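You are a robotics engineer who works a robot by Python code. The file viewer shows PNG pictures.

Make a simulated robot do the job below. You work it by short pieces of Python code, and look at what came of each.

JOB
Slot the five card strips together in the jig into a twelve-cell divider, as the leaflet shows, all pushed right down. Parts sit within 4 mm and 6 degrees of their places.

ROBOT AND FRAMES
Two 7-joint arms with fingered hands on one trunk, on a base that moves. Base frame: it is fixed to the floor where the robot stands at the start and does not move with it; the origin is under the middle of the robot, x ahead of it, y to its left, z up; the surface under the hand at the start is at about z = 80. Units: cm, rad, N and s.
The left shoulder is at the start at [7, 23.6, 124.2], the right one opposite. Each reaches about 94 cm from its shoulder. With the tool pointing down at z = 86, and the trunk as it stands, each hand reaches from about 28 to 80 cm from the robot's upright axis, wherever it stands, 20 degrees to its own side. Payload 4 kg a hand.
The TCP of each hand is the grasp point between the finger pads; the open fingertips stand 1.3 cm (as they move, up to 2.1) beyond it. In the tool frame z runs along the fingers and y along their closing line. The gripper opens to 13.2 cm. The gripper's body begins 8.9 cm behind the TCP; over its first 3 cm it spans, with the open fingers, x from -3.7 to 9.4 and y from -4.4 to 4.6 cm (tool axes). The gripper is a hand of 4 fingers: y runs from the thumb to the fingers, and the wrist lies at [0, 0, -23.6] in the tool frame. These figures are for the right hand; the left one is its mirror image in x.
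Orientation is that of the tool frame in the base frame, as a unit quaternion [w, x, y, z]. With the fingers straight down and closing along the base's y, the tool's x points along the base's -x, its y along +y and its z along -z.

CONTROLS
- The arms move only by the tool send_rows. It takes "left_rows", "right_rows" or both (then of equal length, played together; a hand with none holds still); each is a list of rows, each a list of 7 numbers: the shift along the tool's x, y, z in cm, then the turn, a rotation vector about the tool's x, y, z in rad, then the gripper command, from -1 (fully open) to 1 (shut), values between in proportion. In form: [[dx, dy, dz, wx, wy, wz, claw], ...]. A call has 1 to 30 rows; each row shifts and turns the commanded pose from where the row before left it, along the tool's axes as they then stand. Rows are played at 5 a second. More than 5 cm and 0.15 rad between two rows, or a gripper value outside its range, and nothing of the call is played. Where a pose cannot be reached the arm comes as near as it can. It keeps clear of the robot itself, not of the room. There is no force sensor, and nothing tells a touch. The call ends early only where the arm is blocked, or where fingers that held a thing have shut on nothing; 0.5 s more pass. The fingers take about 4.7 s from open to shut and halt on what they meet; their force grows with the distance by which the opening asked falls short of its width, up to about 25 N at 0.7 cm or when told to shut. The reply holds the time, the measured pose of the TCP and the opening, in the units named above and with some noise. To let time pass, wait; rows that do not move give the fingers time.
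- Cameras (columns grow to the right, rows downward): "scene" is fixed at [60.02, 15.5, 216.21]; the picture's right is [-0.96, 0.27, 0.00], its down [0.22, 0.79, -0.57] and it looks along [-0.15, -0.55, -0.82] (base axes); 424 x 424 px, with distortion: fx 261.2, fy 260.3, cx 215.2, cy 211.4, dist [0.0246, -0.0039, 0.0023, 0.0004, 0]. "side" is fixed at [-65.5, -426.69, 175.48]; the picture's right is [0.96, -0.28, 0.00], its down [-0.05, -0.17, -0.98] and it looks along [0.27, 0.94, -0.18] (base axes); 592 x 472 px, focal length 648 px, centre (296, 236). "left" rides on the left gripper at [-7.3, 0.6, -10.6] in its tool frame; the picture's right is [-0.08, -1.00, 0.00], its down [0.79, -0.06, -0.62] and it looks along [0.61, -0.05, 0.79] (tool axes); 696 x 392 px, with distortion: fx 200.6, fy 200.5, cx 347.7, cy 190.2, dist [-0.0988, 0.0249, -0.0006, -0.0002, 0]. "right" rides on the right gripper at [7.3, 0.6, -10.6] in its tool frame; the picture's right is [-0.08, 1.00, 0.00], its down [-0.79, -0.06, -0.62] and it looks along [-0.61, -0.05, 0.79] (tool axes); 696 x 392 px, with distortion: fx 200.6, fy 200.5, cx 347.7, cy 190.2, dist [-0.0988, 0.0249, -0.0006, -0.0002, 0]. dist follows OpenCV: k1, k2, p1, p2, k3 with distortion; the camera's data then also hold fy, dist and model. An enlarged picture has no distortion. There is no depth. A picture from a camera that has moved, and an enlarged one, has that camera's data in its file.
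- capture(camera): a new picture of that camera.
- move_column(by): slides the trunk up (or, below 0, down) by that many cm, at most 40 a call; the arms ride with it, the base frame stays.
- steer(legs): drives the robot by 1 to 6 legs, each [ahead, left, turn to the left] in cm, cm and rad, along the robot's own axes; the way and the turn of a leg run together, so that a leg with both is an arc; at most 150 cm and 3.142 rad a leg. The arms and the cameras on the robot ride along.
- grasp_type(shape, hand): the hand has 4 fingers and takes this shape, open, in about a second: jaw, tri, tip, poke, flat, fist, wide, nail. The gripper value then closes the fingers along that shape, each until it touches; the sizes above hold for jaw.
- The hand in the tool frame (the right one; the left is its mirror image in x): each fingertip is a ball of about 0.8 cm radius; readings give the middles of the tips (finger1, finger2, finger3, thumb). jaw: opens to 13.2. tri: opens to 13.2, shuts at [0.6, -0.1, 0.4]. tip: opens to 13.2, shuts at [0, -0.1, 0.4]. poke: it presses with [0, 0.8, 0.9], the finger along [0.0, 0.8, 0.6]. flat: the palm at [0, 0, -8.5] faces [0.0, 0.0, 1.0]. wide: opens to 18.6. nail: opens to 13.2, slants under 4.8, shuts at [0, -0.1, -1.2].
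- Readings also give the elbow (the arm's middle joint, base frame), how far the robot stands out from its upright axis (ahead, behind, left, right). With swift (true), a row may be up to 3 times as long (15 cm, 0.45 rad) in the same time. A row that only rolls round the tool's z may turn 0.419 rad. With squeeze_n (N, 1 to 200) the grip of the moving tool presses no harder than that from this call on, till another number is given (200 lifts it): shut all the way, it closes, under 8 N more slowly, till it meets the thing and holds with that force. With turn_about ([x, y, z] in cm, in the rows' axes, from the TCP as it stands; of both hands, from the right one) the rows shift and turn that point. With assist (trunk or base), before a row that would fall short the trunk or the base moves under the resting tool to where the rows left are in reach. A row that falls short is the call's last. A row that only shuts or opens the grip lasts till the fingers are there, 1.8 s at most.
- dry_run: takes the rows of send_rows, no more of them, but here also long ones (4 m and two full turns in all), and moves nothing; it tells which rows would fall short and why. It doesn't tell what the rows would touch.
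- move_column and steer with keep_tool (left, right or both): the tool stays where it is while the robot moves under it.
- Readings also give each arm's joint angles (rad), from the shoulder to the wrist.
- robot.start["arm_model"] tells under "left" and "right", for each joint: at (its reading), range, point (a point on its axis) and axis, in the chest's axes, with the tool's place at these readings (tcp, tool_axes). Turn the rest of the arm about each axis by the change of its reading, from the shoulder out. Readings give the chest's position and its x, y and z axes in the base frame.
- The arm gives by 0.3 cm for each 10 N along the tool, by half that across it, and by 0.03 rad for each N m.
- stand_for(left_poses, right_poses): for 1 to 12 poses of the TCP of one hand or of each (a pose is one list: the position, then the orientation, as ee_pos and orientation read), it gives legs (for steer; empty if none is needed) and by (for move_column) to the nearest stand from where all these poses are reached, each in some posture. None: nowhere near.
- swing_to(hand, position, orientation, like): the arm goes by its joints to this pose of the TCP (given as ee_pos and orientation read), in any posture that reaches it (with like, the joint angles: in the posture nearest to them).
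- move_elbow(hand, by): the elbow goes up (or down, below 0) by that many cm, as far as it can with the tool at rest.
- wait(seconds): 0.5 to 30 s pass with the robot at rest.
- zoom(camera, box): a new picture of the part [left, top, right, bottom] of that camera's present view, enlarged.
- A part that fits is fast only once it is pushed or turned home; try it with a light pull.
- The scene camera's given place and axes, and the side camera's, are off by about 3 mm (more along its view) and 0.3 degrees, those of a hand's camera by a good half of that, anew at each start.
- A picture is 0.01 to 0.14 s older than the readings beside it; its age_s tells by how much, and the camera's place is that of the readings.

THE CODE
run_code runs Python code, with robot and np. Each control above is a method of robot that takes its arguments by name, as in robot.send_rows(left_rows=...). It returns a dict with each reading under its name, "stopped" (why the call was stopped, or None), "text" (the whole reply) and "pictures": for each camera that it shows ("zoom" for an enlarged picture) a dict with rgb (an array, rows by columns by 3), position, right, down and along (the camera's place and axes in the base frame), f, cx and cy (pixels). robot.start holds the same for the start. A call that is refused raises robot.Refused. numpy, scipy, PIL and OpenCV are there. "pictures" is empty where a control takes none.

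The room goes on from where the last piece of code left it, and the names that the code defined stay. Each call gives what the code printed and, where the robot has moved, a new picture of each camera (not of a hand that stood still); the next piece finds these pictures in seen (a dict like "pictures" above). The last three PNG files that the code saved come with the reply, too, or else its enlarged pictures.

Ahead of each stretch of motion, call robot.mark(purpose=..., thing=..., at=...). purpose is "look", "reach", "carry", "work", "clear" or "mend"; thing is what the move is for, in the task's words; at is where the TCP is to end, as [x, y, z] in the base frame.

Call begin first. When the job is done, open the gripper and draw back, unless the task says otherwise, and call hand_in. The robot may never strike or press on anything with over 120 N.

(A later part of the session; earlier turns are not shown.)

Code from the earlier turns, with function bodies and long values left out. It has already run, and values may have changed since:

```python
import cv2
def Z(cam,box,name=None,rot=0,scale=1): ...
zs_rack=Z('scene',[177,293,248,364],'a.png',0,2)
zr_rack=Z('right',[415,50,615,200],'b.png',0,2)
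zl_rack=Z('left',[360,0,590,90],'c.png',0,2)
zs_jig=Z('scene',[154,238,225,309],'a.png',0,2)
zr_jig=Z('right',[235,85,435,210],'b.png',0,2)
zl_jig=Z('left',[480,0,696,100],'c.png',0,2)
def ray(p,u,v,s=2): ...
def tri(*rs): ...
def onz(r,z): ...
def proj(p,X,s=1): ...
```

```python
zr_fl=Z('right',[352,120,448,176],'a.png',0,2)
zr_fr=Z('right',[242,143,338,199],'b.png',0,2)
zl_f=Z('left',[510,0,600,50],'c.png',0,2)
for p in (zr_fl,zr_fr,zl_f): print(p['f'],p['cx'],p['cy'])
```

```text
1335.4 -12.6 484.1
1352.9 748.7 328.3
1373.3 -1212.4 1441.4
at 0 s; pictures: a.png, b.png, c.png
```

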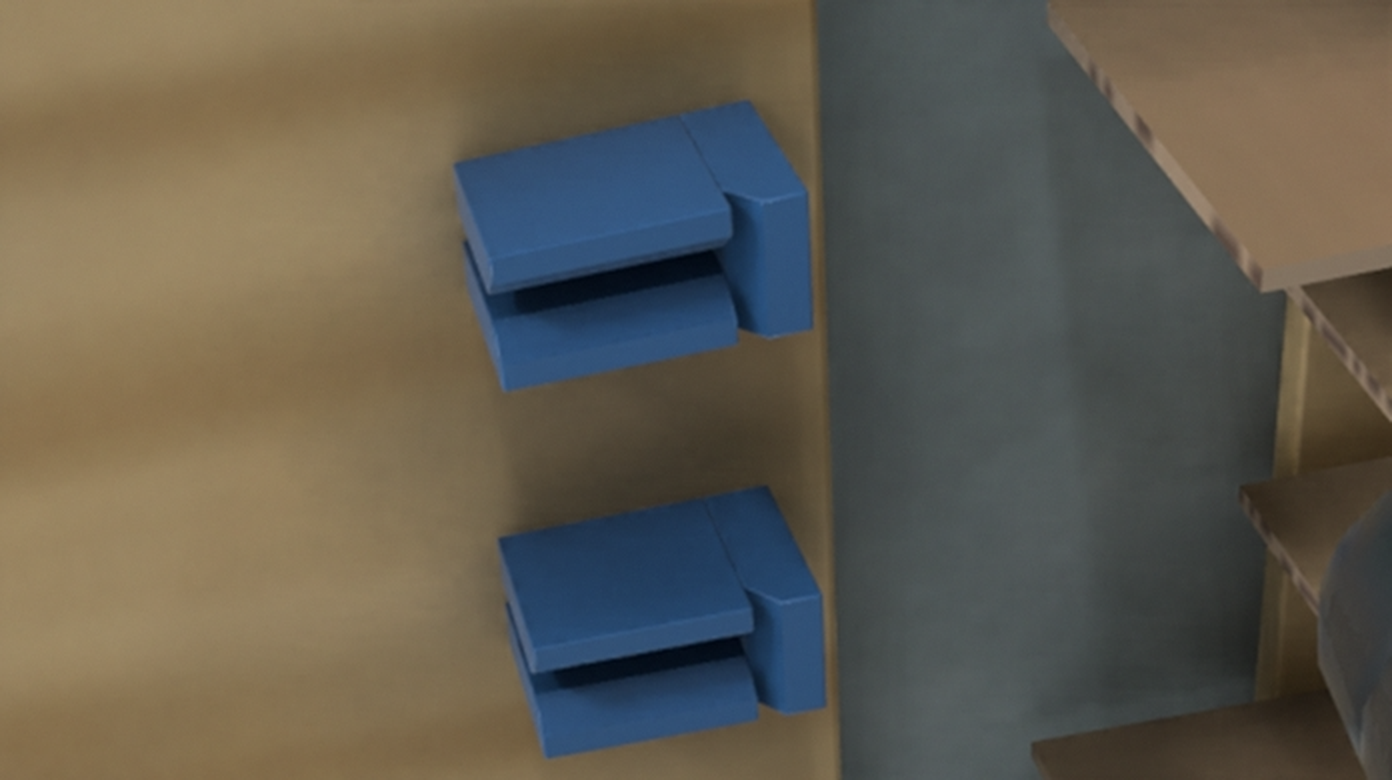

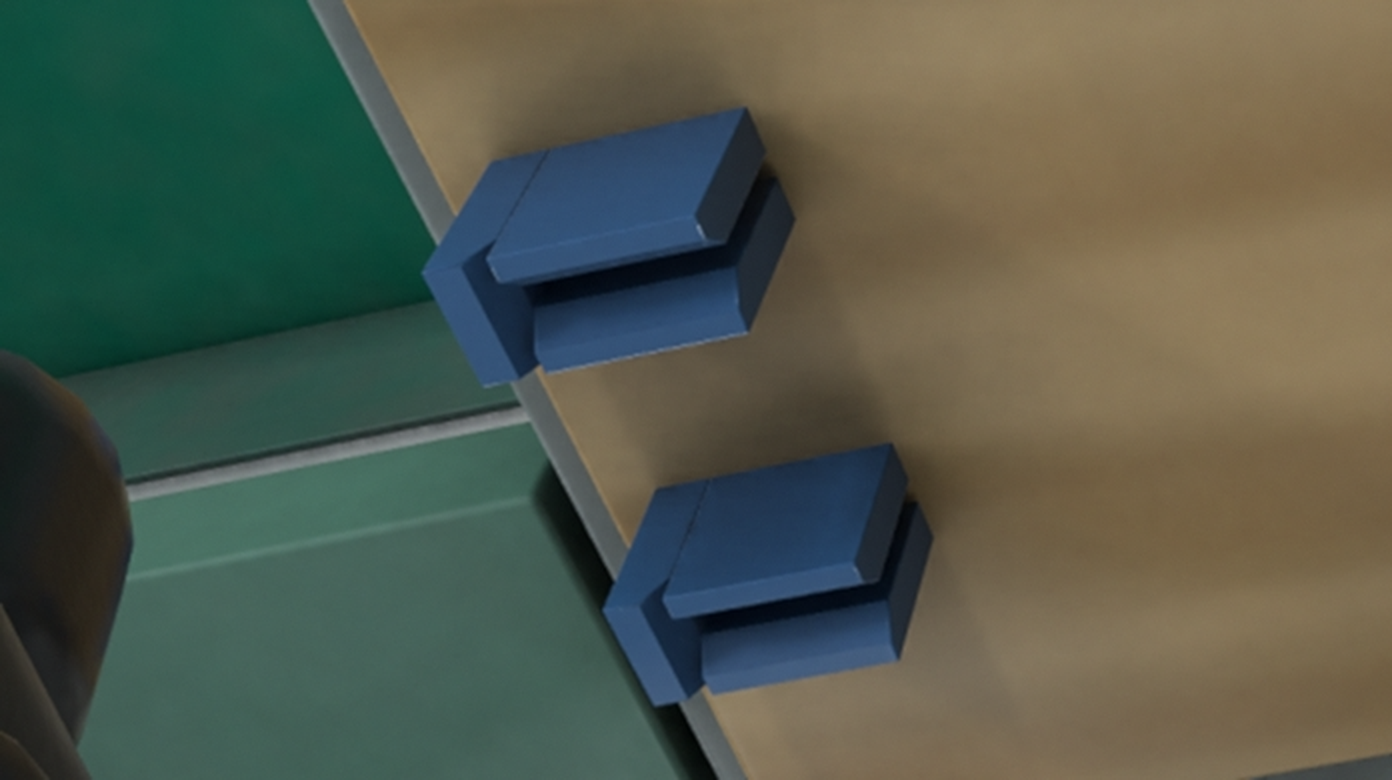

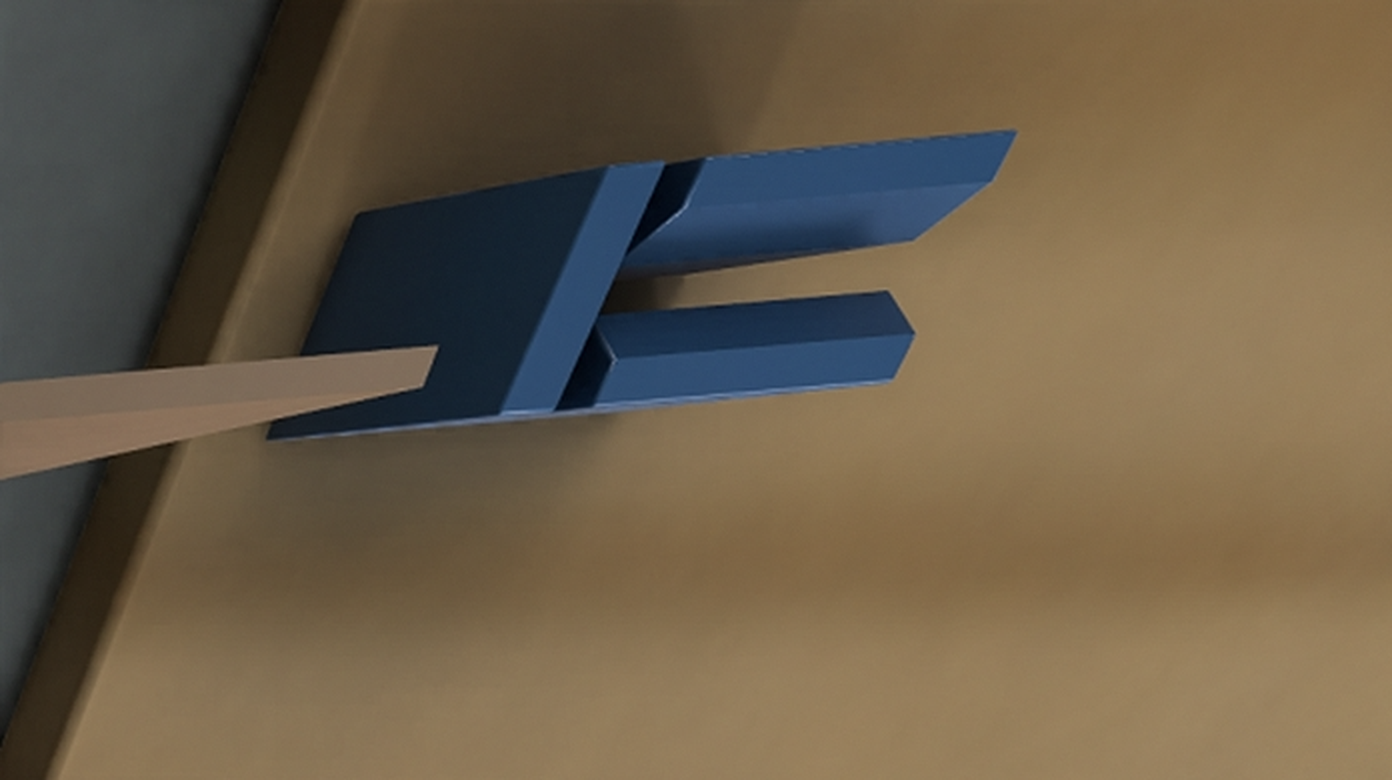

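```python
from scipy.optimize import least_squares
from scipy.spatial.transform import Rotation as Rot
PR={} # name:(init,sigma)
def par(n,v,s): PR[n]=(np.atleast_1d(np.array(v,float)),np.ones(np.size(v))*np.array(s))
par('j',[59.4,-39.8,81.2,0.143],[5,5,1,.1]); par('P',6.2,1);par('W',1.1,1);par('V0',9.5,2);par('V1',12.5,2);par('V2',13.3,2);par('H',3,2);par('ch',.4,.3)
par('s',[9.2,13.3],2);par('sz',.1,.05);par('b',[10.4,14.5],2)
par('r',[55.4,-9.7,80.8,0.143],[5,5,1,.1]);par('rp',4.1,1);par('LS',9.3,1);par('LL',12.35,1);par('HS',8,1);par('rb',[10.8,8.4],2);par('rs',[6.2,7.2],2)
for i in range(5): par('st%d'%i,[0,0,0,0],[.04,.2,.004,.01]) # du, dv, yaw, lean
par('cs',[0]*6,[.3,.3,.6,.005,.005,.005]);par('cr',[0]*6,[.15,.15,.25,.003,.003,.003]);par('cl',[0]*6,[.15,.15,.25,.003,.003,.003])
def fr(f,u,v,z): c,s=np.cos(f[3]),np.sin(f[3]); return np.array([f[0]+c*u-s*v,f[1]+s*u+c*v,f[2]+z])
def inv(f,X): c,s=np.cos(f[3]),np.sin(f[3]); d=np.array(X)-f[:3]; return np.array([c*d[0]+s*d[1],-s*d[0]+c*d[1],d[2]])
def fork(su,sv,side,which,top):
    def g(m):
        v={'0':m['V0'],'1':m['V1'],'2':m['V2'],'c':m['V1']+m['ch']}[which]
        return fr(m['j'],su*m['P']/2+side*m['W'],sv*v,top*m['H'])
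    return g
def screw(a,b): return lambda m: fr(m['j'],a*m['s'][0],b*m['s'][1],m['sz'])
def corner(a,b): return lambda m: fr(m['j'],a*m['b'][0],b*m['b'][1],0)
def rcorner(a,b): return lambda m: fr(m['r'],a*m['rb'][0],b*m['rb'][1],0)
def rscrew(a,b): return lambda m: fr(m['r'],a*m['rs'][0],b*m['rs'][1],m['sz'])
def strip(i,b,top):
    def g(m):
        L=m['LL'] if i in(1,4) else m['LS'];s=m['st%d'%i]
        return fr(m['r'],(i-2)*m['rp']+s[0]-s[2]*b*L+s[3]*top*m['HS'],s[1]+b*L,top*m['HS'])
    return g
OBS=[]
def ob(p,cam,pose,lst,s=2,sig=2.0):
    if pose and pose not in PR: par(pose,[0]*6,[.05,.05,.05,.002,.002,.002])
    for g,u,v in lst: OBS.append((p,cam,pose,g,u/s,v/s,sig/s))
def corr(p,m,cam,pose=None):
    c=m[cam]+(m[pose] if pose else 0)
    R=np.stack([p['right'],p['down'],p['along']],1)
    q=dict(p);q['position']=p['position']+R@c[:3]
    R=R@Rot.from_rotvec(c[3:]).as_matrix()
    q['right'],q['down'],q['along']=R.T
    return q
def unpack(x):
    m={};i=0
    for n,(v,s) in PR.items():
        m[n]=x[i:i+len(v)] if len(v)>1 else x[i];i+=len(v)
    return m
def solve(show=True):
    global M,SD
    x0=np.concatenate([v for v,s in PR.values()]);sg=np.concatenate([s for v,s in PR.values()])
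    def res(x):
        m=unpack(x);out=[];cache={}
        for p,cam,pose,g,u,v,sig in OBS:
            if id(p) not in cache: cache[id(p)]=corr(p,m,cam,pose)
            out.append((proj(cache[id(p)],g(m))[0]-[u,v])/sig)
        return np.concatenate(out+[(x-x0)/sg])
    r=least_squares(res,x0,x_scale=sg,loss='soft_l1',f_scale=2)
    M=unpack(r.x);SD=unpack(np.sqrt(np.diag(np.linalg.inv(r.jac.T@r.jac))))
    e=r.fun[:2*len(OBS)].reshape(-1,2)
    print('rms',np.sqrt((e**2).mean()),'bad',[(i,round(OBS[i][4]*2),round(OBS[i][5]*2),e[i].round(1)) for i in range(len(OBS)) if abs(e[i]).max()>2.2])
    if show:
        for n in M: print(n,np.round(M[n],4).tolist(),np.round(SD[n],4).tolist())
ob(zs_jig,'cs',None,[(screw(-1,1),716,592),(screw(-1,-1),493,95),(screw(1,1),318,767),(screw(1,-1),126,240),(corner(-1,1),755,606),(corner(-1,-1),510,67),(corner(1,-1),94,231),(corner(1,1),302,806),
  (fork(-1,-1,-1,'2',1),384,99),(fork(-1,-1,1,'2',1),345,115),(fork(1,-1,-1,'2',1),259,148),(fork(1,-1,1,'2',1),219,164),(fork(-1,1,-1,'2',0),610,646),(fork(-1,1,1,'2',0),568,664),(fork(1,1,-1,'2',0),476,705),(fork(1,1,1,'2',0),434,723)])
ob(zr_jig,'cr','r0',[(screw(-1,1),1105,106),(screw(-1,-1),273,300),(screw(1,1),1131,607),(screw(1,-1),484,722),(corner(-1,1),1145,47),(corner(-1,-1),221,270),(corner(1,1),1164,625),(corner(1,-1),469,746)])
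ob(zl_jig,'cl','l0',[(screw(-1,1),266,457),(screw(-1,-1),1241,381),(corner(-1,1),202,511),(corner(-1,-1),1238,432),(fork(-1,-1,-1,'0',0),1271,144)])
ob(zr_fl,'cr','r0',[(fork(-1,1,-1,'0',0),455,164),(fork(-1,1,-1,'1',0),681,116),(fork(-1,1,-1,'2',0),749,101),(fork(-1,1,-1,'2',1),807,192),(fork(-1,1,-1,'c',1),765,202),(fork(-1,1,1,'2',1),812,329),(fork(-1,1,1,'c',1),771,337),(fork(-1,1,1,'0',1),505,390),
  (fork(1,1,-1,'0',0),499,539),(fork(1,1,-1,'1',0),705,499),(fork(1,1,-1,'2',0),767,487),(fork(1,1,-1,'2',1),821,594),(fork(1,1,-1,'c',1),783,601),(fork(1,1,1,'2',1),825,707),(fork(1,1,1,'0',1),547,757)],sig=3)
ob(zr_fr,'cr','r0',[(fork(-1,-1,-1,'0',0),746,107),(fork(-1,-1,-1,'1',0),549,150),(fork(-1,-1,-1,'2',0),492,162),(fork(-1,-1,-1,'2',1),423,272),(fork(-1,-1,-1,'c',1),461,264),(fork(-1,-1,1,'2',1),484,387),(fork(-1,-1,1,'0',1),748,332),(fork(-1,-1,-1,'0',1),695,215),(fork(-1,-1,1,'0',0),796,218),
  (fork(1,-1,-1,'0',0),892,443),(fork(1,-1,-1,'1',0),710,479),(fork(1,-1,-1,'2',0),657,490),(fork(1,-1,-1,'2',1),604,610),(fork(1,-1,1,'2',1),655,706),(fork(1,-1,1,'0',1),898,659),(fork(1,-1,-1,'0',1),853,562),(fork(1,-1,1,'0',0),933,536)],sig=3)
ob(zl_f,'cl','l0',[(fork(-1,1,-1,'2',0),266,439),(fork(-1,1,1,'2',0),357,214),(fork(-1,1,1,'2',1),609,167),(fork(-1,1,1,'c',1),665,161),(fork(-1,1,-1,'2',1),500,413),(fork(-1,1,-1,'c',1),555,409),(fork(-1,1,1,'0',1),1018,129),(fork(-1,1,-1,'0',1),893,379)],sig=3)
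ob(zs_rack,'cs',None,[(strip(0,-1,1),492,64),(strip(0,1,1),695,532),(strip(1,-1,1),364,35),(strip(1,1,1),632,665),(strip(2,-1,1),298,151),(strip(2,1,1),494,632),(strip(3,-1,1),199,195),(strip(3,1,1),391,686),(strip(4,-1,1),71,166),(strip(4,1,1),314,826),
 (rcorner(-1,1),733,511),(rcorner(-1,-1),552,113),(rcorner(1,-1),85,327),(rcorner(1,1),241,756),(rscrew(-1,-1),471,176),(rscrew(-1,1),625,530),(rscrew(1,-1),189,305),(rscrew(1,1),330,677),(screw(1,1),42,116)])
ob(zr_rack,'cr','r0',[(strip(0,-1,1),412,332),(strip(0,1,1),1125,175),(strip(1,-1,1),295,482),(strip(1,1,1),1162,305),(strip(2,1,1),970,461),(strip(3,1,1),911,570),(strip(4,1,1),954,652),(rcorner(-1,1),876,60),(rcorner(-1,-1),331,188),(strip(0,-1,0),307,255),(strip(1,-1,0),216,389),(strip(4,-1,0),212,650)])
ob(zl_rack,'cl','l0',[(strip(0,-1,1),858,457),(strip(0,1,1),172,509),(strip(1,-1,1),1066,239),(strip(1,1,1),68,325),(strip(2,1,1),203,78),(strip(0,1,0),136,507),(strip(1,1,0),45,354),(rcorner(-1,1),156,573),(rcorner(-1,-1),647,537),(rscrew(-1,1),196,423),(rscrew(-1,-1),659,385)])
solve()
```

```text
rms 0.5279634943949256 bad []
j [59.5096, -39.5617, 81.1901, 0.1428] [0.1785, 0.1651, 0.246, 0.0023]
P 6.2022 0.0318
W 0.979 0.0072
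V0 9.3331 0.043
V1 12.5347 0.0606
V2 13.4833 0.0599
H 3.3561 0.028
ch 0.386 0.0286
s [9.1986, 13.1995] [0.0437, 0.0615]
sz 0.0956 0.0306
b [10.448, 14.3923] [0.0492, 0.0664]
r [55.2695, -9.8001, 80.7309, 0.1419] [0.1645, 0.1315, 0.25, 0.0027]
rp 4.2473 0.0312
LS 9.3 0.0434
LL 12.3814 0.0554
HS 8.0186 0.0688
rb [10.4944, 8.4598] [0.0525, 0.0448]
rs [6.3133, 7.4002] [0.04, 0.0436]
st0 [0.0232, 0.0977, -0.0005, 0.0591] [0.0386, 0.0351, 0.0023, 0.0062]
st1 [0.0316, 0.0477, 0.0021, 0.0491] [0.0347, 0.0332, 0.002, 0.0054]
st2 [0.0397, 0.0505, -0.0024, 0.0394] [0.0465, 0.0423, 0.0032, 0.0079]
st3 [0.0325, 0.0711, 0.0003, 0.023] [0.0433, 0.0579, 0.0033, 0.0087]
st4 [0.023, 0.0702, -0.0002, 0.0194] [0.0402, 0.0483, 0.0029, 0.0093]
cs [0.0586, -0.1256, 0.5353, -0.0048, -0.0003, 0.0033] [0.2523, 0.2645, 0.4273, 0.0021, 0.002, 0.0024]
cr [-0.0222, -0.0009, 0.4212, 0.0004, 0.0007, 0.0005] [0.1364, 0.1326, 0.1829, 0.0022, 0.0021, 0.0021]
cl [-0.0696, 0.0971, -0.1643, 0.0022, 0.0005, 0.0008] [0.1368, 0.1442, 0.1673, 0.0025, 0.0021, 0.0022]
r0 [-0.0025, -0.0001, 0.013, 0.0002, 0.0003, 0.0002] [0.0495, 0.0494, 0.0503, 0.0018, 0.0018, 0.0018]
l0 [-0.0076, 0.0103, -0.0063, 0.0009, 0.0002, 0.0004] [0.0496, 0.0499, 0.0496, 0.0019, 0.0018, 0.0018]
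at 0 s; pictures: none, as the robot has not moved
```

```python
for i in range(5): par('st%d'%i,[0,0,0,0],[.1,.2,.01,.08])
par('rp',4.2,.02)
solve()
for i in range(5): print(i,strip(i,0,1)(M),strip(i,0,0)(M))
# fork gap and chamfers from left camera
q=corr(zl_f,M,'cl','l0')
zt=M['j'][2]+M['H']
for uv in [(1018,129),(993,181),(915,333),(893,379)]: print(inv(M['j'],onz(ray(q,*uv),zt)))
def onv(r,f,v):
    o,d=r;o2=inv(f,o);d2=inv(f,o+d)-o2;return o2+d2*(v-o2[1])/d2[1]
def onu(r,f,u):
    o,d=r;o2=inv(f,o);d2=inv(f,o+d)-o2;return o2+d2*(u-o2[0])/d2[0]
for uv in [(915,240),(888,290)]: print(onv(ray(q,*uv),M['j'],M['V0']))
for uv in [(438,346),(423,386)]: print('thick',inv(M['r'],onz(ray(q,*uv),M['r'][2]+8)))
q=corr(zl_rack,M,'cl','l0')
for uv in [(293,298),(333,295),(534,278),(581,274),(784,257),(833,253)]: print('slot mouth',inv(M['r'],onz(ray(q,*uv),M['r'][2]+8)))
Z('side',[240,150,340,290],'a.png',0,2)
Z('scene',[190,195,260,275],'b.png',0,2)
zl_sl=Z('left',[380,0,480,56],'c.png',0,2)
```

```text
rms 0.4869561350252117 bad []
j [59.4059, -39.5556, 81.2037, 0.1431] [0.1773, 0.1614, 0.2394, 0.0023]
P 6.1942 0.0304
W 0.9784 0.0071
V0 9.328 0.0408
V1 12.5295 0.0578
V2 13.4766 0.0565
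H 3.3599 0.0276
ch 0.3845 0.0286
s [9.1931, 13.1946] [0.0416, 0.0584]
sz 0.0961 0.0304
b [10.4421, 14.387] [0.0469, 0.063]
r [55.1098, -9.809, 80.7776, 0.1427] [0.1643, 0.1307, 0.242, 0.0028]
rp 4.2036 0.0185
LS 9.303 0.0413
LL 12.3808 0.0528
HS 7.9809 0.0677
rb [10.4569, 8.4526] [0.0489, 0.0432]
rs [6.2858, 7.3964] [0.0383, 0.0419]
st0 [-0.0265, 0.1007, -0.0012, 0.0645] [0.0589, 0.0348, 0.0027, 0.0063]
st1 [0.0252, 0.0469, 0.0017, 0.0543] [0.0491, 0.0333, 0.0023, 0.0061]
st2 [0.01, 0.0453, -0.0026, 0.0538] [0.0992, 0.0422, 0.0045, 0.0137]
st3 [0.0085, 0.0683, 0.0012, 0.0448] [0.0991, 0.0569, 0.0049, 0.0145]
st4 [0.0271, 0.0551, 0.0012, 0.0422] [0.0831, 0.049, 0.0037, 0.0128]
cs [-0.0713, -0.0162, 0.5531, -0.0038, 0.001, 0.0019] [0.2544, 0.257, 0.4051, 0.002, 0.002, 0.0024]
cr [-0.0234, -0.0191, 0.3753, 0.0014, 0.0007, 0.0004] [0.1343, 0.133, 0.1826, 0.0023, 0.0021, 0.0021]
cl [-0.058, 0.1294, -0.1775, 0.0007, 0.0004, 0.0005] [0.1336, 0.1491, 0.1674, 0.0023, 0.0021, 0.0022]
r0 [-0.0026, -0.0021, 0.0121, 0.0006, 0.0003, 0.0002] [0.0495, 0.0494, 0.0502, 0.0018, 0.0018, 0.0018]
l0 [-0.0063, 0.0133, -0.0067, 0.0003, 0.0002, 0.0002] [0.0495, 0.0501, 0.0496, 0.0018, 0.0018, 0.0018]
0 [ 47.257 -10.835  88.758] [ 46.748 -10.909  80.778]
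1 [ 51.396 -10.295  88.758] [ 50.967 -10.357  80.778]
2 [55.538 -9.702 88.758] [55.113 -9.763 80.778]
3 [59.623 -9.092 88.758] [59.269 -9.142 80.778]
4 [63.784 -8.507 88.758] [63.451 -8.555 80.778]
[-2.105  9.327  3.36 ]
[-2.502  9.314  3.36 ]
[-3.698  9.33   3.36 ]
[-4.073  9.318  3.36 ]
[-2.901  9.328  2.788]
[-3.298  9.328  2.761]
thick [ -3.578 -12.317   8.   ]
thick [ -3.872 -12.337   8.   ]
slot mouth [-3.593  6.691  8.   ]
slot mouth [-3.601  5.682  8.   ]
slot mouth [-3.603  0.662  8.   ]
slot mouth [-3.603 -0.501  8.   ]
slot mouth [-3.608 -5.483  8.   ]
slot mouth [-3.611 -6.675  8.   ]
at 0 s; pictures: a.png, b.png, c.png
```

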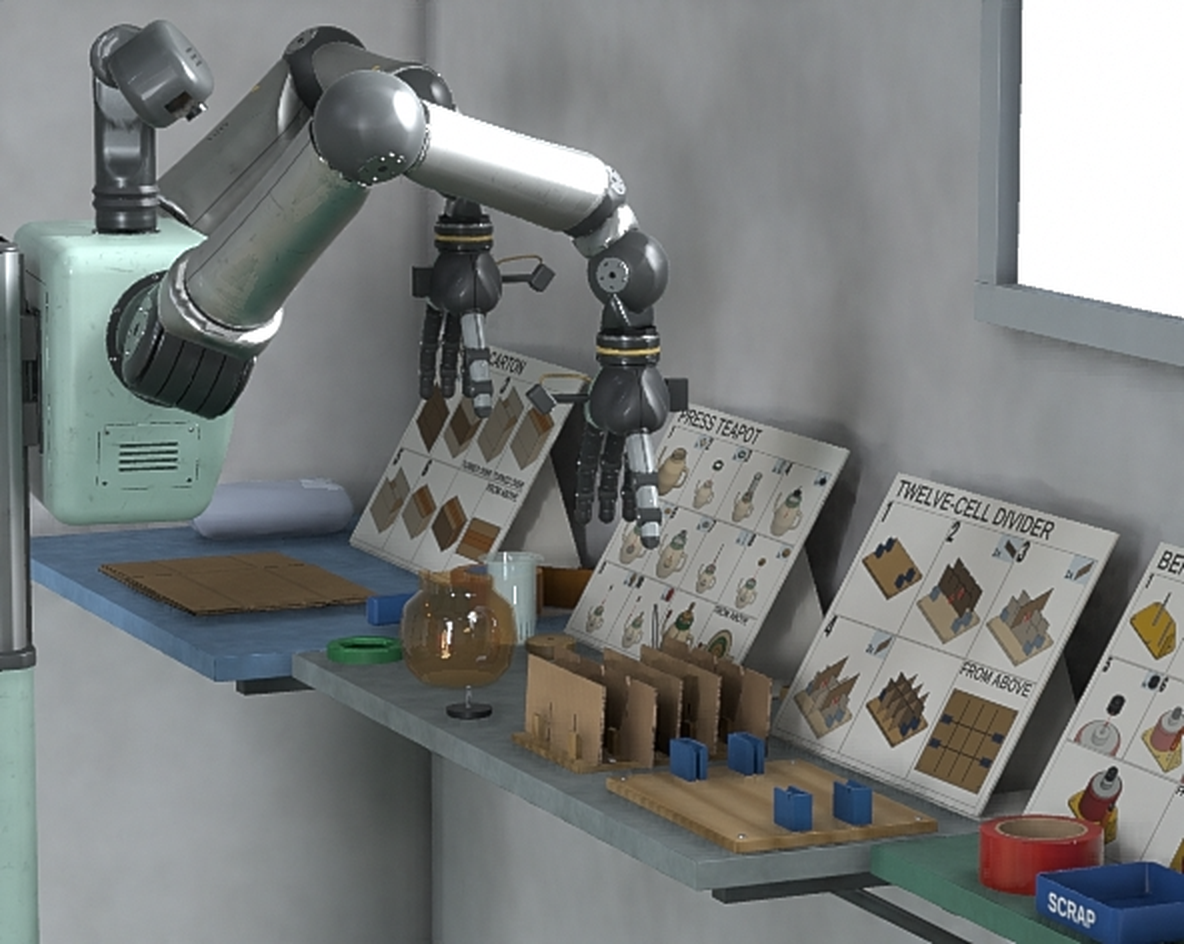

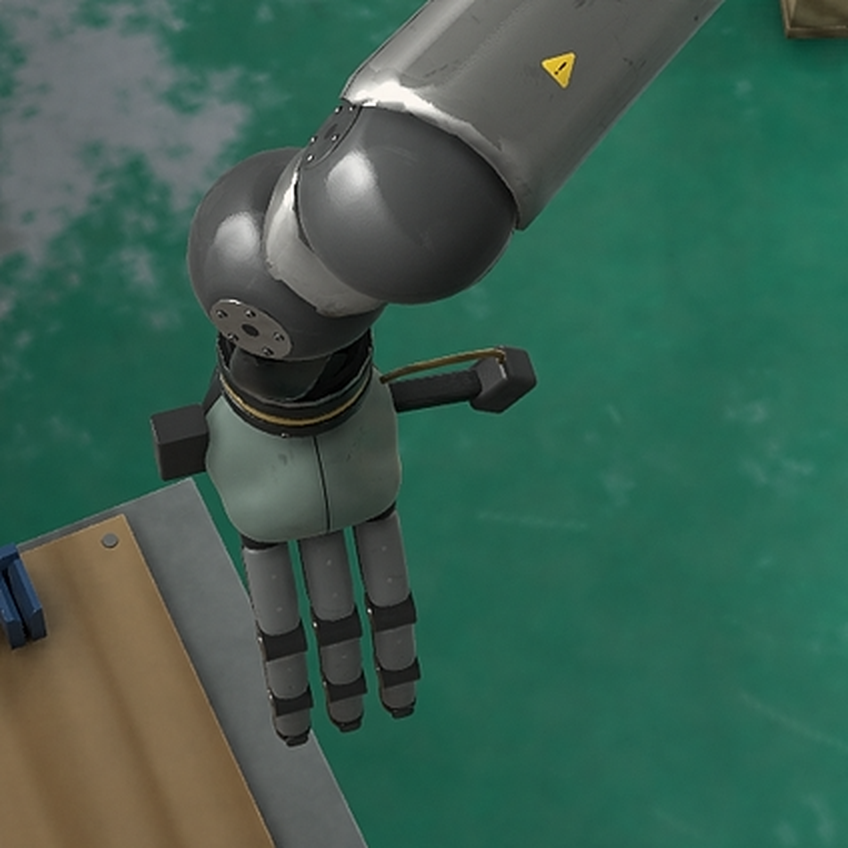

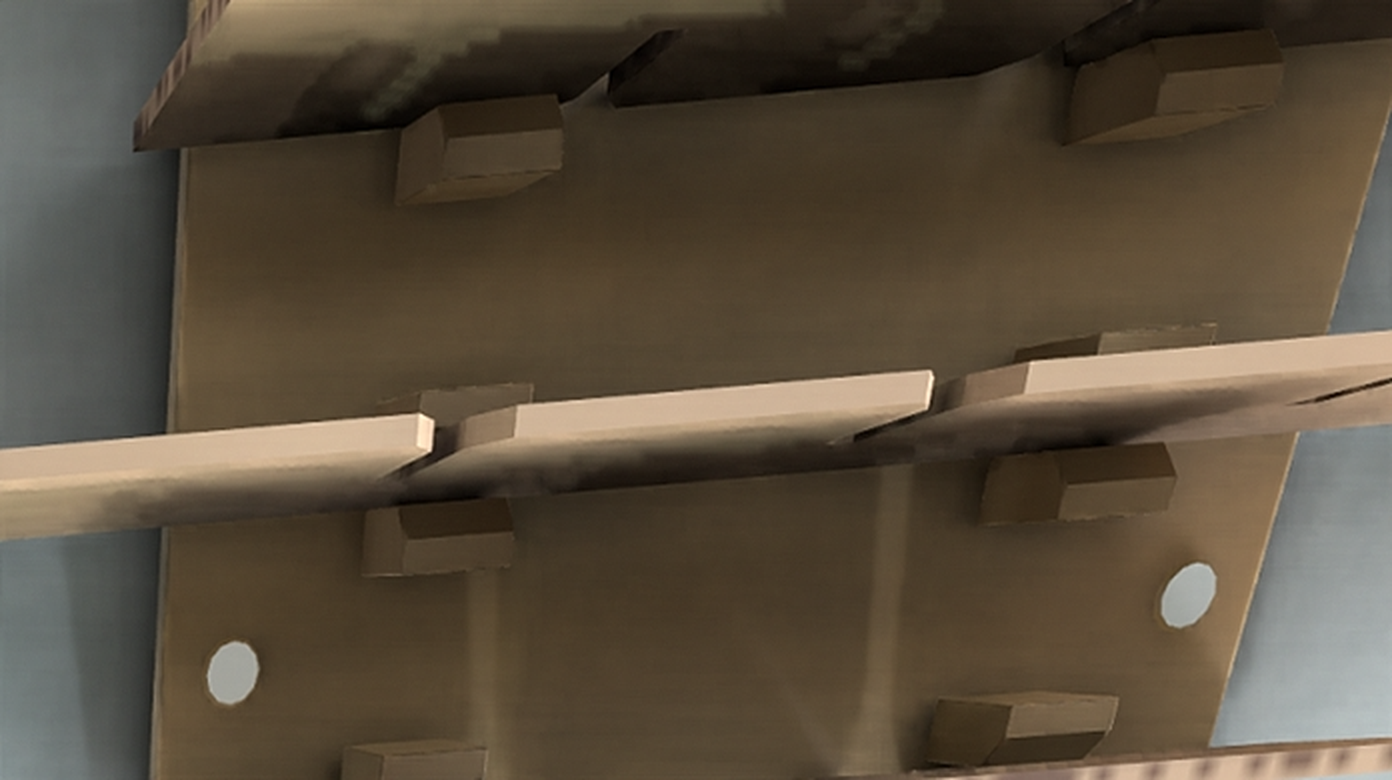

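```python
from scipy.interpolate import CubicSpline
def Rq(q): return Rot.from_quat([q[1],q[2],q[3],q[0]])
R0=Rot.from_matrix(np.diag([-1.,1,-1]))
def Ryaw(a): return Rot.from_rotvec([0,0,a])*R0
def gv(gap): return float(np.clip(1-2*gap/13.2,-1,1))
ST={'p':np.array(robot.start['right_ee_pos']),'R':Rq(robot.start['right_orientation']),'g':-1.0}
LAST=robot.start
def bez(pts,rad):
    # polyline with rounded corners, dense
    pts=[np.array(p,float) for p in pts];out=[pts[0]]
    for i in range(1,len(pts)-1):
        a,b,c=pts[i-1],pts[i],pts[i+1];r=rad[i-1] if np.ndim(rad) else rad
        la,lc=np.linalg.norm(a-b),np.linalg.norm(c-b)
        A=b+(a-b)*min(r/la,1 if i==1 else .5);C=b+(c-b)*min(r/lc,1 if i==len(pts)-2 else .5)
        for t in np.linspace(0,1,20): out.append((1-t)**2*A+2*t*(1-t)*b+t*t*C)
    out.append(pts[-1]);return np.array(out)
def sm(t): t=np.clip(t,0,1);return t*t*(3-2*t)
def trap(t,a=.25):
    t=np.clip(t,0,1);v=1/(1-a)
    return np.where(t<a,v*t*t/(2*a),np.where(t>1-a,1-v*(1-t)**2/(2*a),v*(t-a/2)))
def plan(pts,R=None,g=None,n=10,rad=4,rwin=(0,1),gwin=(0,1)):
    P=bez([ST['p']]+list(pts),rad);s=np.r_[0,np.cumsum(np.linalg.norm(np.diff(P,axis=0),axis=1))]
    R=ST['R'] if R is None else R;g=ST['g'] if g is None else g
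    rv=(ST['R'].inv()*R).as_rotvec();out=[]
    for k in range(1,n+1):
        t=k/n;ss=trap(t)*s[-1]
        p=np.array([np.interp(ss,s,P[:,i]) for i in range(3)])
        out.append((p,ST['R']*Rot.from_rotvec(rv*trap((t-rwin[0])/(rwin[1]-rwin[0]),.15)),ST['g']+(g-ST['g'])*np.clip((t-gwin[0])/(gwin[1]-gwin[0]),0,1)))
    return out
def torows(tr):
    p,R=ST['p'],ST['R'];rows=[]
    for p2,R2,g in tr:
        rows.append([float(x) for x in np.r_[R.inv().apply(p2-p),(R.inv()*R2).as_rotvec(),g]]);p,R=p2,R2
    return rows
def dry(tr):
    rows=np.array(torows(tr));print('max',np.linalg.norm(rows[:,:3],axis=1).max(),np.linalg.norm(rows[:,3:6],axis=1).max())
    print(robot.dry_run(right_rows=rows.tolist())['text'])
def report(r):
    print('stopped',r['stopped'],'t',r['t'],'pos',r['right_ee_pos'],'err',np.array(r['right_ee_pos'])-ST['p'],'rot err',(Rq(r['right_orientation'])*ST['R'].inv()).as_rotvec())
    print(' gap',r['right_finger_gap'],r['right_fingertips'],'q',r['right_joint angles'],'chest',r['chest position'],r['robot x, y, heading'])
def go(tr,**k):
    global LAST
    r=robot.send_rows(right_rows=torows(tr),**k)
    ST['p'],ST['R'],ST['g']=tr[-1];LAST=r;report(r)
    if r['stopped']:
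        print(r['text']);ST['p']=np.array(r['right_ee_pos']);ST['R']=Rq(r['right_orientation'])
    return r
YAW=0.143
RL=Ryaw(YAW+np.pi/2)
tgt=strip(1,0,1)(M)+[-0.1,0,4.5]
tr=plan([[50.6,-14,103],tgt],RL,gv(2.6),n=20,rad=10,gwin=(0,.95))
print(tgt);dry(tr)
```

```text
[ 51.296 -10.295  93.258]
max 2.2000960666111262 0.10069390161538642
right hand would fall short: row 14, 15, 16, 17, 18 (row 14: joint 1, 2 at its end (1 is at the shoulder); short by 2.0 cm and 0.087 rad; another posture of the arm reaches the last pose; with assist the robot looks for a place from which the rows are in reach)
right fingertips at the last pose, as now bent (base frame): [[44.3, -13.6, 92.9], [44.0, -11.3, 92.9], [43.7, -9.1, 92.9], [58.7, -9.2, 93.0]]
at 0 s; pictures: scene, side
```

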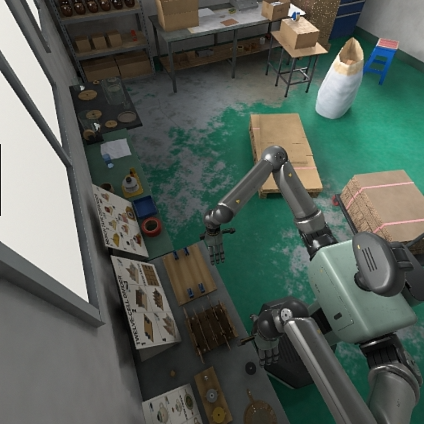

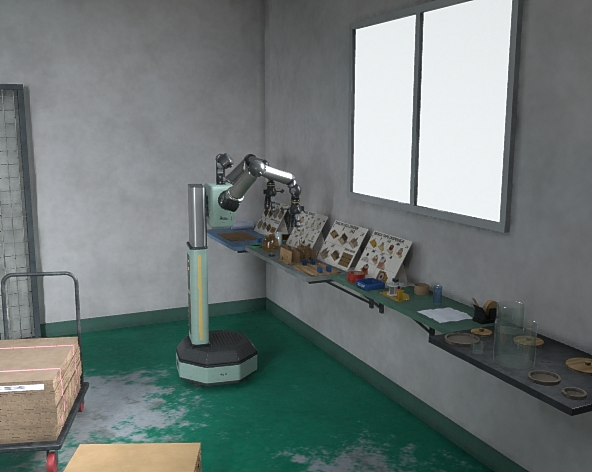

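```python
AM=robot.start['arm_model']['right']
CH=np.array(robot.start['chest position']);CA=np.array(robot.start['chest axes']).T
def fk(q,am=AM,full=False):
    R=np.eye(3);t=np.zeros(3);pts=[]
    for i in range(7):
        p=np.array(am['point'][i]);a=np.array(am['axis'][i]);a/=np.linalg.norm(a)
        pts.append(CH+CA@(R@p+t))
        Ri=Rot.from_rotvec(a*(q[i]-am['at'][i])).as_matrix()
        t=t+R@(p-Ri@p);R=R@Ri
    P=CH+CA@(R@np.array(am['tcp'])+t);RR=CA@R@np.array(am['tool_axes']).T
    return (P,Rot.from_matrix(RR),np.array(pts)) if full else (P,Rot.from_matrix(RR))
lo,hi=np.array(AM['range']).T
def ik(P,R,q0,w=0.02):
    def f(q):
        p,r=fk(q);return np.r_[(p-P),30*(r*R.inv()).as_rotvec(),w*(q-q0)]
    s=least_squares(f,np.clip(q0,lo+1e-3,hi-1e-3),bounds=(lo,hi));return s.x,np.linalg.norm(s.fun[:6])
rng=np.random.default_rng(0)
for name,P,R in [('L1',tgt,RL),('S1',[47.2,-10.8,87.5],RL),('L2',[63.8,-8.5,87.5],RL),('jig',[59.4,-39.5,90],Ryaw(YAW))]:
    sols=[]
    for k in range(40):
        q,e=ik(np.array(P),R,rng.uniform(lo,hi))
        if e<0.02: sols.append((min((q-lo).min(),(hi-q).min()),q,fk(q,full=True)[2][3]))
    sols.sort(key=lambda s:s[2][2]);print(name)
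    for s in sols:
        if s[0]>0.01: print('  ',round(s[0],2),s[1].round(2),s[2].round(0))
```

```text
L1
   0.07 [ 1.74  0.44 -1.79  1.75 -1.4   0.13 -0.41] [ 39. -36. 129.]
S1
   0.21 [ 1.71  0.46 -1.93  1.89 -1.25  0.03 -0.31] [ 39. -36. 128.]
   0.22 [ 1.71  0.46 -1.93  1.89 -1.25  0.03 -0.31] [ 39. -36. 128.]
   0.25 [ 1.74  0.45 -1.97  1.89 -1.22  0.05 -0.3 ] [ 39. -36. 129.]
   0.31 [ 1.79  0.43 -2.04  1.9  -1.16  0.07 -0.28] [ 39. -36. 130.]
   0.4 [ 1.89  0.38 -2.17  1.92 -1.03  0.12 -0.24] [ 39. -34. 133.]
   0.28 [ 1.97  0.33 -2.28  1.93 -0.91  0.16 -0.19] [ 39. -33. 135.]
   0.23 [ 2.01  0.3  -2.34  1.94 -0.85  0.18 -0.17] [ 39. -32. 136.]
L2
   0.16 [ 1.63  0.14 -1.92  1.02 -1.31  0.23 -0.82] [ 42. -26. 125.]
   0.3 [ 1.72  0.12 -2.11  1.08 -1.16  0.37 -0.71] [ 42. -25. 128.]
   0.29 [ 1.79  0.08 -2.27  1.14 -1.02  0.47 -0.6 ] [ 41. -24. 130.]
   0.15 [ 1.85  0.04 -2.41  1.18 -0.87  0.55 -0.49] [ 41. -23. 132.]
jig
   0.04 [ 1.64  0.84 -1.79  1.28 -1.42  0.09  0.3 ] [ 33. -47. 125.]
   0.1 [ 1.71  0.83 -1.91  1.3  -1.36  0.15  0.32] [ 33. -47. 127.]
   0.27 [ 1.91  0.76 -2.3   1.36 -1.14  0.34  0.45] [ 33. -46. 131.]
   0.04 [-1.06  2.52  0.45  1.44 -0.81  0.5   0.64] [ 34. -43. 136.]
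   0.03 [-1.05  2.54  0.42  1.44 -0.78  0.51  0.66] [ 34. -42. 136.]
   0.02 [-1.05  2.55  0.41  1.45 -0.76  0.52  0.67] [ 34. -42. 136.]
at 0 s; pictures: none, as the robot has not moved
```

```python
def best(P,R,q0=np.array([1.85,.4,-2.1,1.6,-1.0,.2,-.2])):
    b=None
    for j3 in np.arange(-2.5,-1.0,0.1):
        q=q0.copy();q[2]=j3
        q,e=ik(np.array(P,float),R,q,w=np.array([.001,.001,5,.001,.001,.001,.001]))
        m=min((q-lo).min(),(hi-q).min())
        if e<0.02 and (b is None or m>b[0]): b=(m,q)
    return b
for dz in (0,10,20):
    print('trunk',dz)
    for name,P,R in [('L1',[51.3,-10.3,100],RL),('S1',[47.2,-10.8,98],RL),('S1',[47.2,-10.8,87.5],RL),('L2',[63.8,-8.5,87.5],RL),('L2',[63.8,-8.5,98],RL),('jig',[60.3,-45.7,87.5],Ryaw(YAW)),('jig',[60.3,-45.7,99],Ryaw(YAW))]:
        b=best(np.array(P)-[0,0,dz],R);print(name,P,None if b is None else (round(b[0],2),b[1].round(2)))
q0=np.array(robot.start['right_joint angles']);q1=best([51.3,-10.3,100],RL)[1]
for t in np.linspace(0,1,11):
    p,r,pts=fk(q0+(q1-q0)*t,full=True);print(p.round(1),r.as_matrix()[:,2].round(2),pts[3].round(0))
```

```text
trunk 0
L1 [51.3, -10.3, 100] (np.float64(0.37), array([ 2.19,  0.33, -2.2 ,  1.83, -1.03,  0.46, -0.27]))
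S1 [47.2, -10.8, 98] (np.float64(0.37), array([ 2.19,  0.38, -2.2 ,  1.99, -1.  ,  0.37, -0.17]))
S1 [47.2, -10.8, 87.5] (np.float64(0.37), array([ 1.84,  0.41, -2.1 ,  1.91, -1.1 ,  0.1 , -0.26]))
L2 [63.8, -8.5, 87.5] (np.float64(0.37), array([ 1.76,  0.1 , -2.2 ,  1.11, -1.09,  0.43, -0.65]))
L2 [63.8, -8.5, 98] (np.float64(0.3), array([ 1.96,  0.11, -2.2 ,  1.17, -1.17,  0.58, -0.65]))
jig [60.3, -45.7, 87.5] (np.float64(0.28), array([ 1.78,  0.8 , -2.2 ,  1.15, -1.18,  0.32,  0.22]))
jig [60.3, -45.7, 99] (np.float64(0.17), array([ 2.08,  0.75, -2.4 ,  1.21, -1.27,  0.5 ,  0.24]))
trunk 10
L1 [51.3, -10.3, 100] (np.float64(0.37), array([ 1.95,  0.33, -2.2 ,  1.79, -1.01,  0.25, -0.3 ]))
S1 [47.2, -10.8, 98] (np.float64(0.37), array([ 1.85,  0.41, -2.1 ,  1.91, -1.1 ,  0.11, -0.25]))
S1 [47.2, -10.8, 87.5] (np.float64(0.41), array([ 1.58,  0.39, -2.1 ,  1.75, -1.05, -0.08, -0.37]))
L2 [63.8, -8.5, 87.5] (np.float64(0.37), array([ 1.54,  0.04, -2.2 ,  0.92, -1.03,  0.34, -0.74]))
L2 [63.8, -8.5, 98] (np.float64(0.37), array([ 1.77,  0.1 , -2.2 ,  1.12, -1.09,  0.43, -0.65]))
jig [60.3, -45.7, 87.5] (np.float64(0.4), array([ 1.51,  0.74, -2.1 ,  0.98, -1.06,  0.27,  0.18]))
jig [60.3, -45.7, 99] (np.float64(0.27), array([ 1.85,  0.78, -2.3 ,  1.18, -1.15,  0.38,  0.26]))
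trunk 20
L1 [51.3, -10.3, 100] (np.float64(0.4), array([ 1.64,  0.34, -2.1 ,  1.64, -1.06,  0.03, -0.43]))
S1 [47.2, -10.8, 98] (np.float64(0.41), array([ 1.6 ,  0.39, -2.1 ,  1.76, -1.06, -0.07, -0.36]))
S1 [47.2, -10.8, 87.5] (np.float64(0.47), array([ 1.35,  0.34, -2.1 ,  1.52, -0.96, -0.18, -0.53]))
L2 [63.8, -8.5, 87.5] (np.float64(0.27), array([ 1.26, -0.13, -2.3 ,  0.44, -0.95,  0.43, -0.88]))
L2 [63.8, -8.5, 98] (np.float64(0.37), array([ 1.55,  0.05, -2.2 ,  0.93, -1.03,  0.34, -0.73]))
jig [60.3, -45.7, 87.5] (np.float64(0.5), array([ 1.23,  0.57, -2.  ,  0.59, -0.97,  0.31,  0.04]))
jig [60.3, -45.7, 99] (np.float64(0.38), array([ 1.55,  0.76, -2.1 ,  1.01, -1.09,  0.26,  0.18]))
[ 45.8 -37.2 108.3] [ 0.  0. -1.] [ 19. -48. 147.]
[ 44.2 -43.  108.1] [ 0.09  0.14 -0.99] [ 12. -53. 143.]
[ 43.1 -44.3 105.2] [ 0.17  0.31 -0.94] [  8. -56. 137.]
[ 43.7 -41.1 101.5] [ 0.2   0.49 -0.85] [  8. -58. 130.]
[ 45.6 -34.3  98.9] [ 0.18  0.64 -0.75] [ 11. -58. 123.]
[ 47.4 -25.3  98. ] [ 0.09  0.74 -0.67] [ 16. -57. 119.]
[ 48.  -16.3  98.4] [-0.04  0.76 -0.65] [ 23. -54. 118.]
[47.3 -9.1 98.9] [-0.16  0.69 -0.71] [ 30. -50. 121.]
[46.6 -5.3 98.6] [-0.21  0.53 -0.82] [ 35. -45. 127.]
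[47.6 -5.7 98.3] [-0.16  0.29 -0.94] [ 37. -39. 134.]
[ 51.3 -10.3 100. ] [ 0.  0. -1.] [ 36. -33. 142.]
at 0 s; pictures: none, as the robot has not moved
```

```python
P1=[50.5,-20,101.5]
q1=best(P1,RL)[1];print(q1)
def wxyz(R): q=R.as_quat();return [float(q[3]),float(q[0]),float(q[1]),float(q[2])]
robot.mark(purpose='reach',thing='first long card strip',at=[51.3,-10.3,87.3])
r=robot.swing_to(hand='right',position=P1,orientation=wxyz(RL),like=q1.tolist())
ST['p']=np.array(P1,float);ST['R']=RL;report(r);print(r['text'])
```

```text
[ 2.22   0.596 -2.2    1.919 -1.174  0.416 -0.476]
stopped None t 6.6 pos [50.4, -20.04, 101.54] err [-0.1  -0.04  0.04] rot err [-0.     0.006 -0.   ]
 gap 13.18 [[2.3, 7.37, 0.51], [-0.05, 7.39, 0.45], [-2.29, 7.42, 0.49], [-0.01, -7.44, 0.45]] q [2.192, 0.618, -2.149, 1.927, -1.22, 0.401, -0.48] chest [0.51, -0.11, 124.27] [0.51, -0.21, 0.002]
t: 6.6
left_ee_pos: [40.81, 4.84, 114.73]
left_orientation: [-0.001, -0.001, 1.0, 0.002]
left_finger_gap: 13.18
left_shape: jaw
left_fingertips: [[-2.26, 7.33, 0.47], [0.02, 7.47, 0.51], [2.36, 7.48, 0.52], [0.0, -7.6, 0.4]]
left_joint angles: [2.297, 0.368, -1.693, 2.0, -1.412, 0.674, -1.497]
left_elbow: [32.4, 33.01, 146.0]
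right_ee_pos: [50.4, -20.04, 101.54]
right_orientation: [0.002, 0.756, -0.655, -0.002]
right_finger_gap: 13.18
right_shape: jaw
right_fingertips: [[2.3, 7.37, 0.51], [-0.05, 7.39, 0.45], [-2.29, 7.42, 0.49], [-0.01, -7.44, 0.45]]
right_joint angles: [2.192, 0.618, -2.149, 1.927, -1.22, 0.401, -0.48]
right_elbow: [32.04, -41.29, 140.25]
trunk travel left (down, up): [-72.1, 21.9]
robot x, y, heading: [0.51, -0.21, 0.002]
stands out: [59.2, 28.8, 39.3, 49.5]
chest position: [0.51, -0.11, 124.27]
chest axes: [[1.0, 0.0, -0.0034], [0.0, 1.0, 0.0005], [0.0034, -0.0005, 1.0]]
at 7 s; pictures: scene, right, side
```

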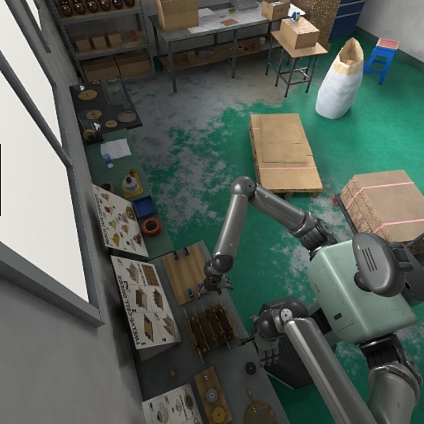

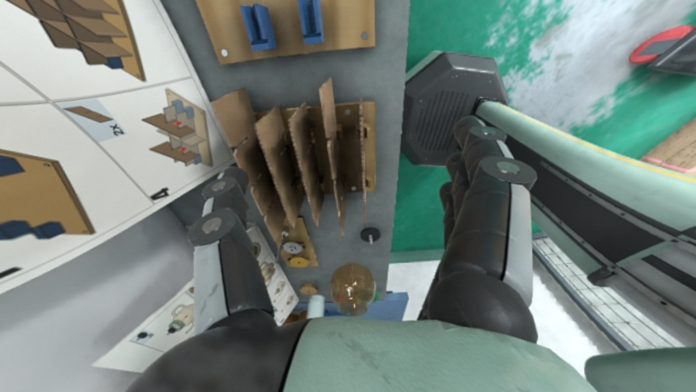

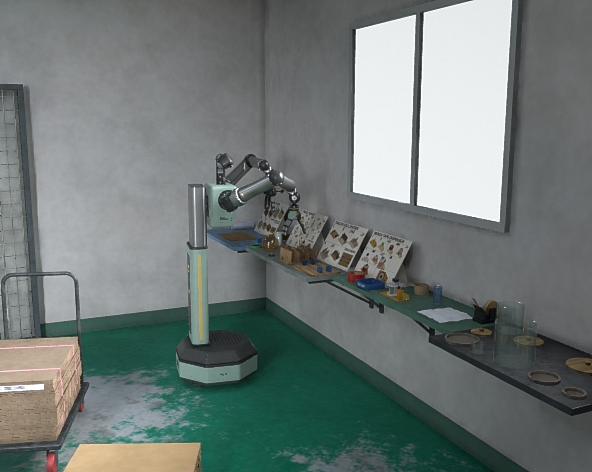

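```python
z1a=Z('right',[200,0,390,100],'a.png',0,2)
z1b=Z('right',[200,65,400,175],'b.png',0,2)
z1c=Z('right',[225,140,405,240],'c.png',0,2)
def pred(p,cam,lst,pose=None):
    q=corr(p,M,cam,pose)
    for n,g in lst: 
        uv=proj(q,g(M),2)[0]
        if 0<uv[0]<2*p['rgb'].shape[1] and 0<uv[1]<2*p['rgb'].shape[0]: print(n,uv.round(0),end='; ')
    print()
ALL=[('screw%d,%d'%(a,b),screw(a,b)) for a in(-1,1) for b in (-1,1)]+[('rscrew%d,%d'%(a,b),rscrew(a,b)) for a in(-1,1) for b in (-1,1)]+[('strip%d,%d,%d'%(i,b,t),strip(i,b,t)) for i in range(5) for b in (-1,1) for t in (0,1)]
for p in (z1a,z1b,z1c): pred(p,'cr',ALL)
```

```text
screw-1,1 [1213.  311.]; screw1,1 [216. 412.]; strip0,-1,0 [1184.  768.]; strip1,-1,0 [969. 622.]; strip1,-1,1 [910. 706.]; strip4,-1,0 [369. 677.]; strip4,-1,1 [141. 775.]; 
rscrew-1,-1 [1044.  363.]; rscrew1,-1 [511. 407.]; strip0,-1,0 [1135.  270.]; strip0,-1,1 [1135.  386.]; strip1,-1,0 [925. 126.]; strip1,-1,1 [867. 209.]; strip2,-1,0 [760. 299.]; strip2,-1,1 [662. 421.]; strip3,-1,0 [575. 316.]; strip3,-1,1 [432. 442.]; strip4,-1,0 [337. 180.]; strip4,-1,1 [115. 276.]; 
rscrew-1,1 [1007.  379.]; rscrew1,1 [533. 410.]; strip0,1,0 [1091.  431.]; strip0,1,1 [1095.  656.]; strip1,1,0 [944. 522.]; strip1,1,1 [925. 751.]; strip2,1,0 [779. 449.]; strip2,1,1 [730. 675.]; strip3,1,0 [627. 459.]; strip3,1,1 [554. 686.]; strip4,1,0 [505. 549.]; strip4,1,1 [415. 779.];
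at 7 s; pictures: a.png, b.png, c.png
```

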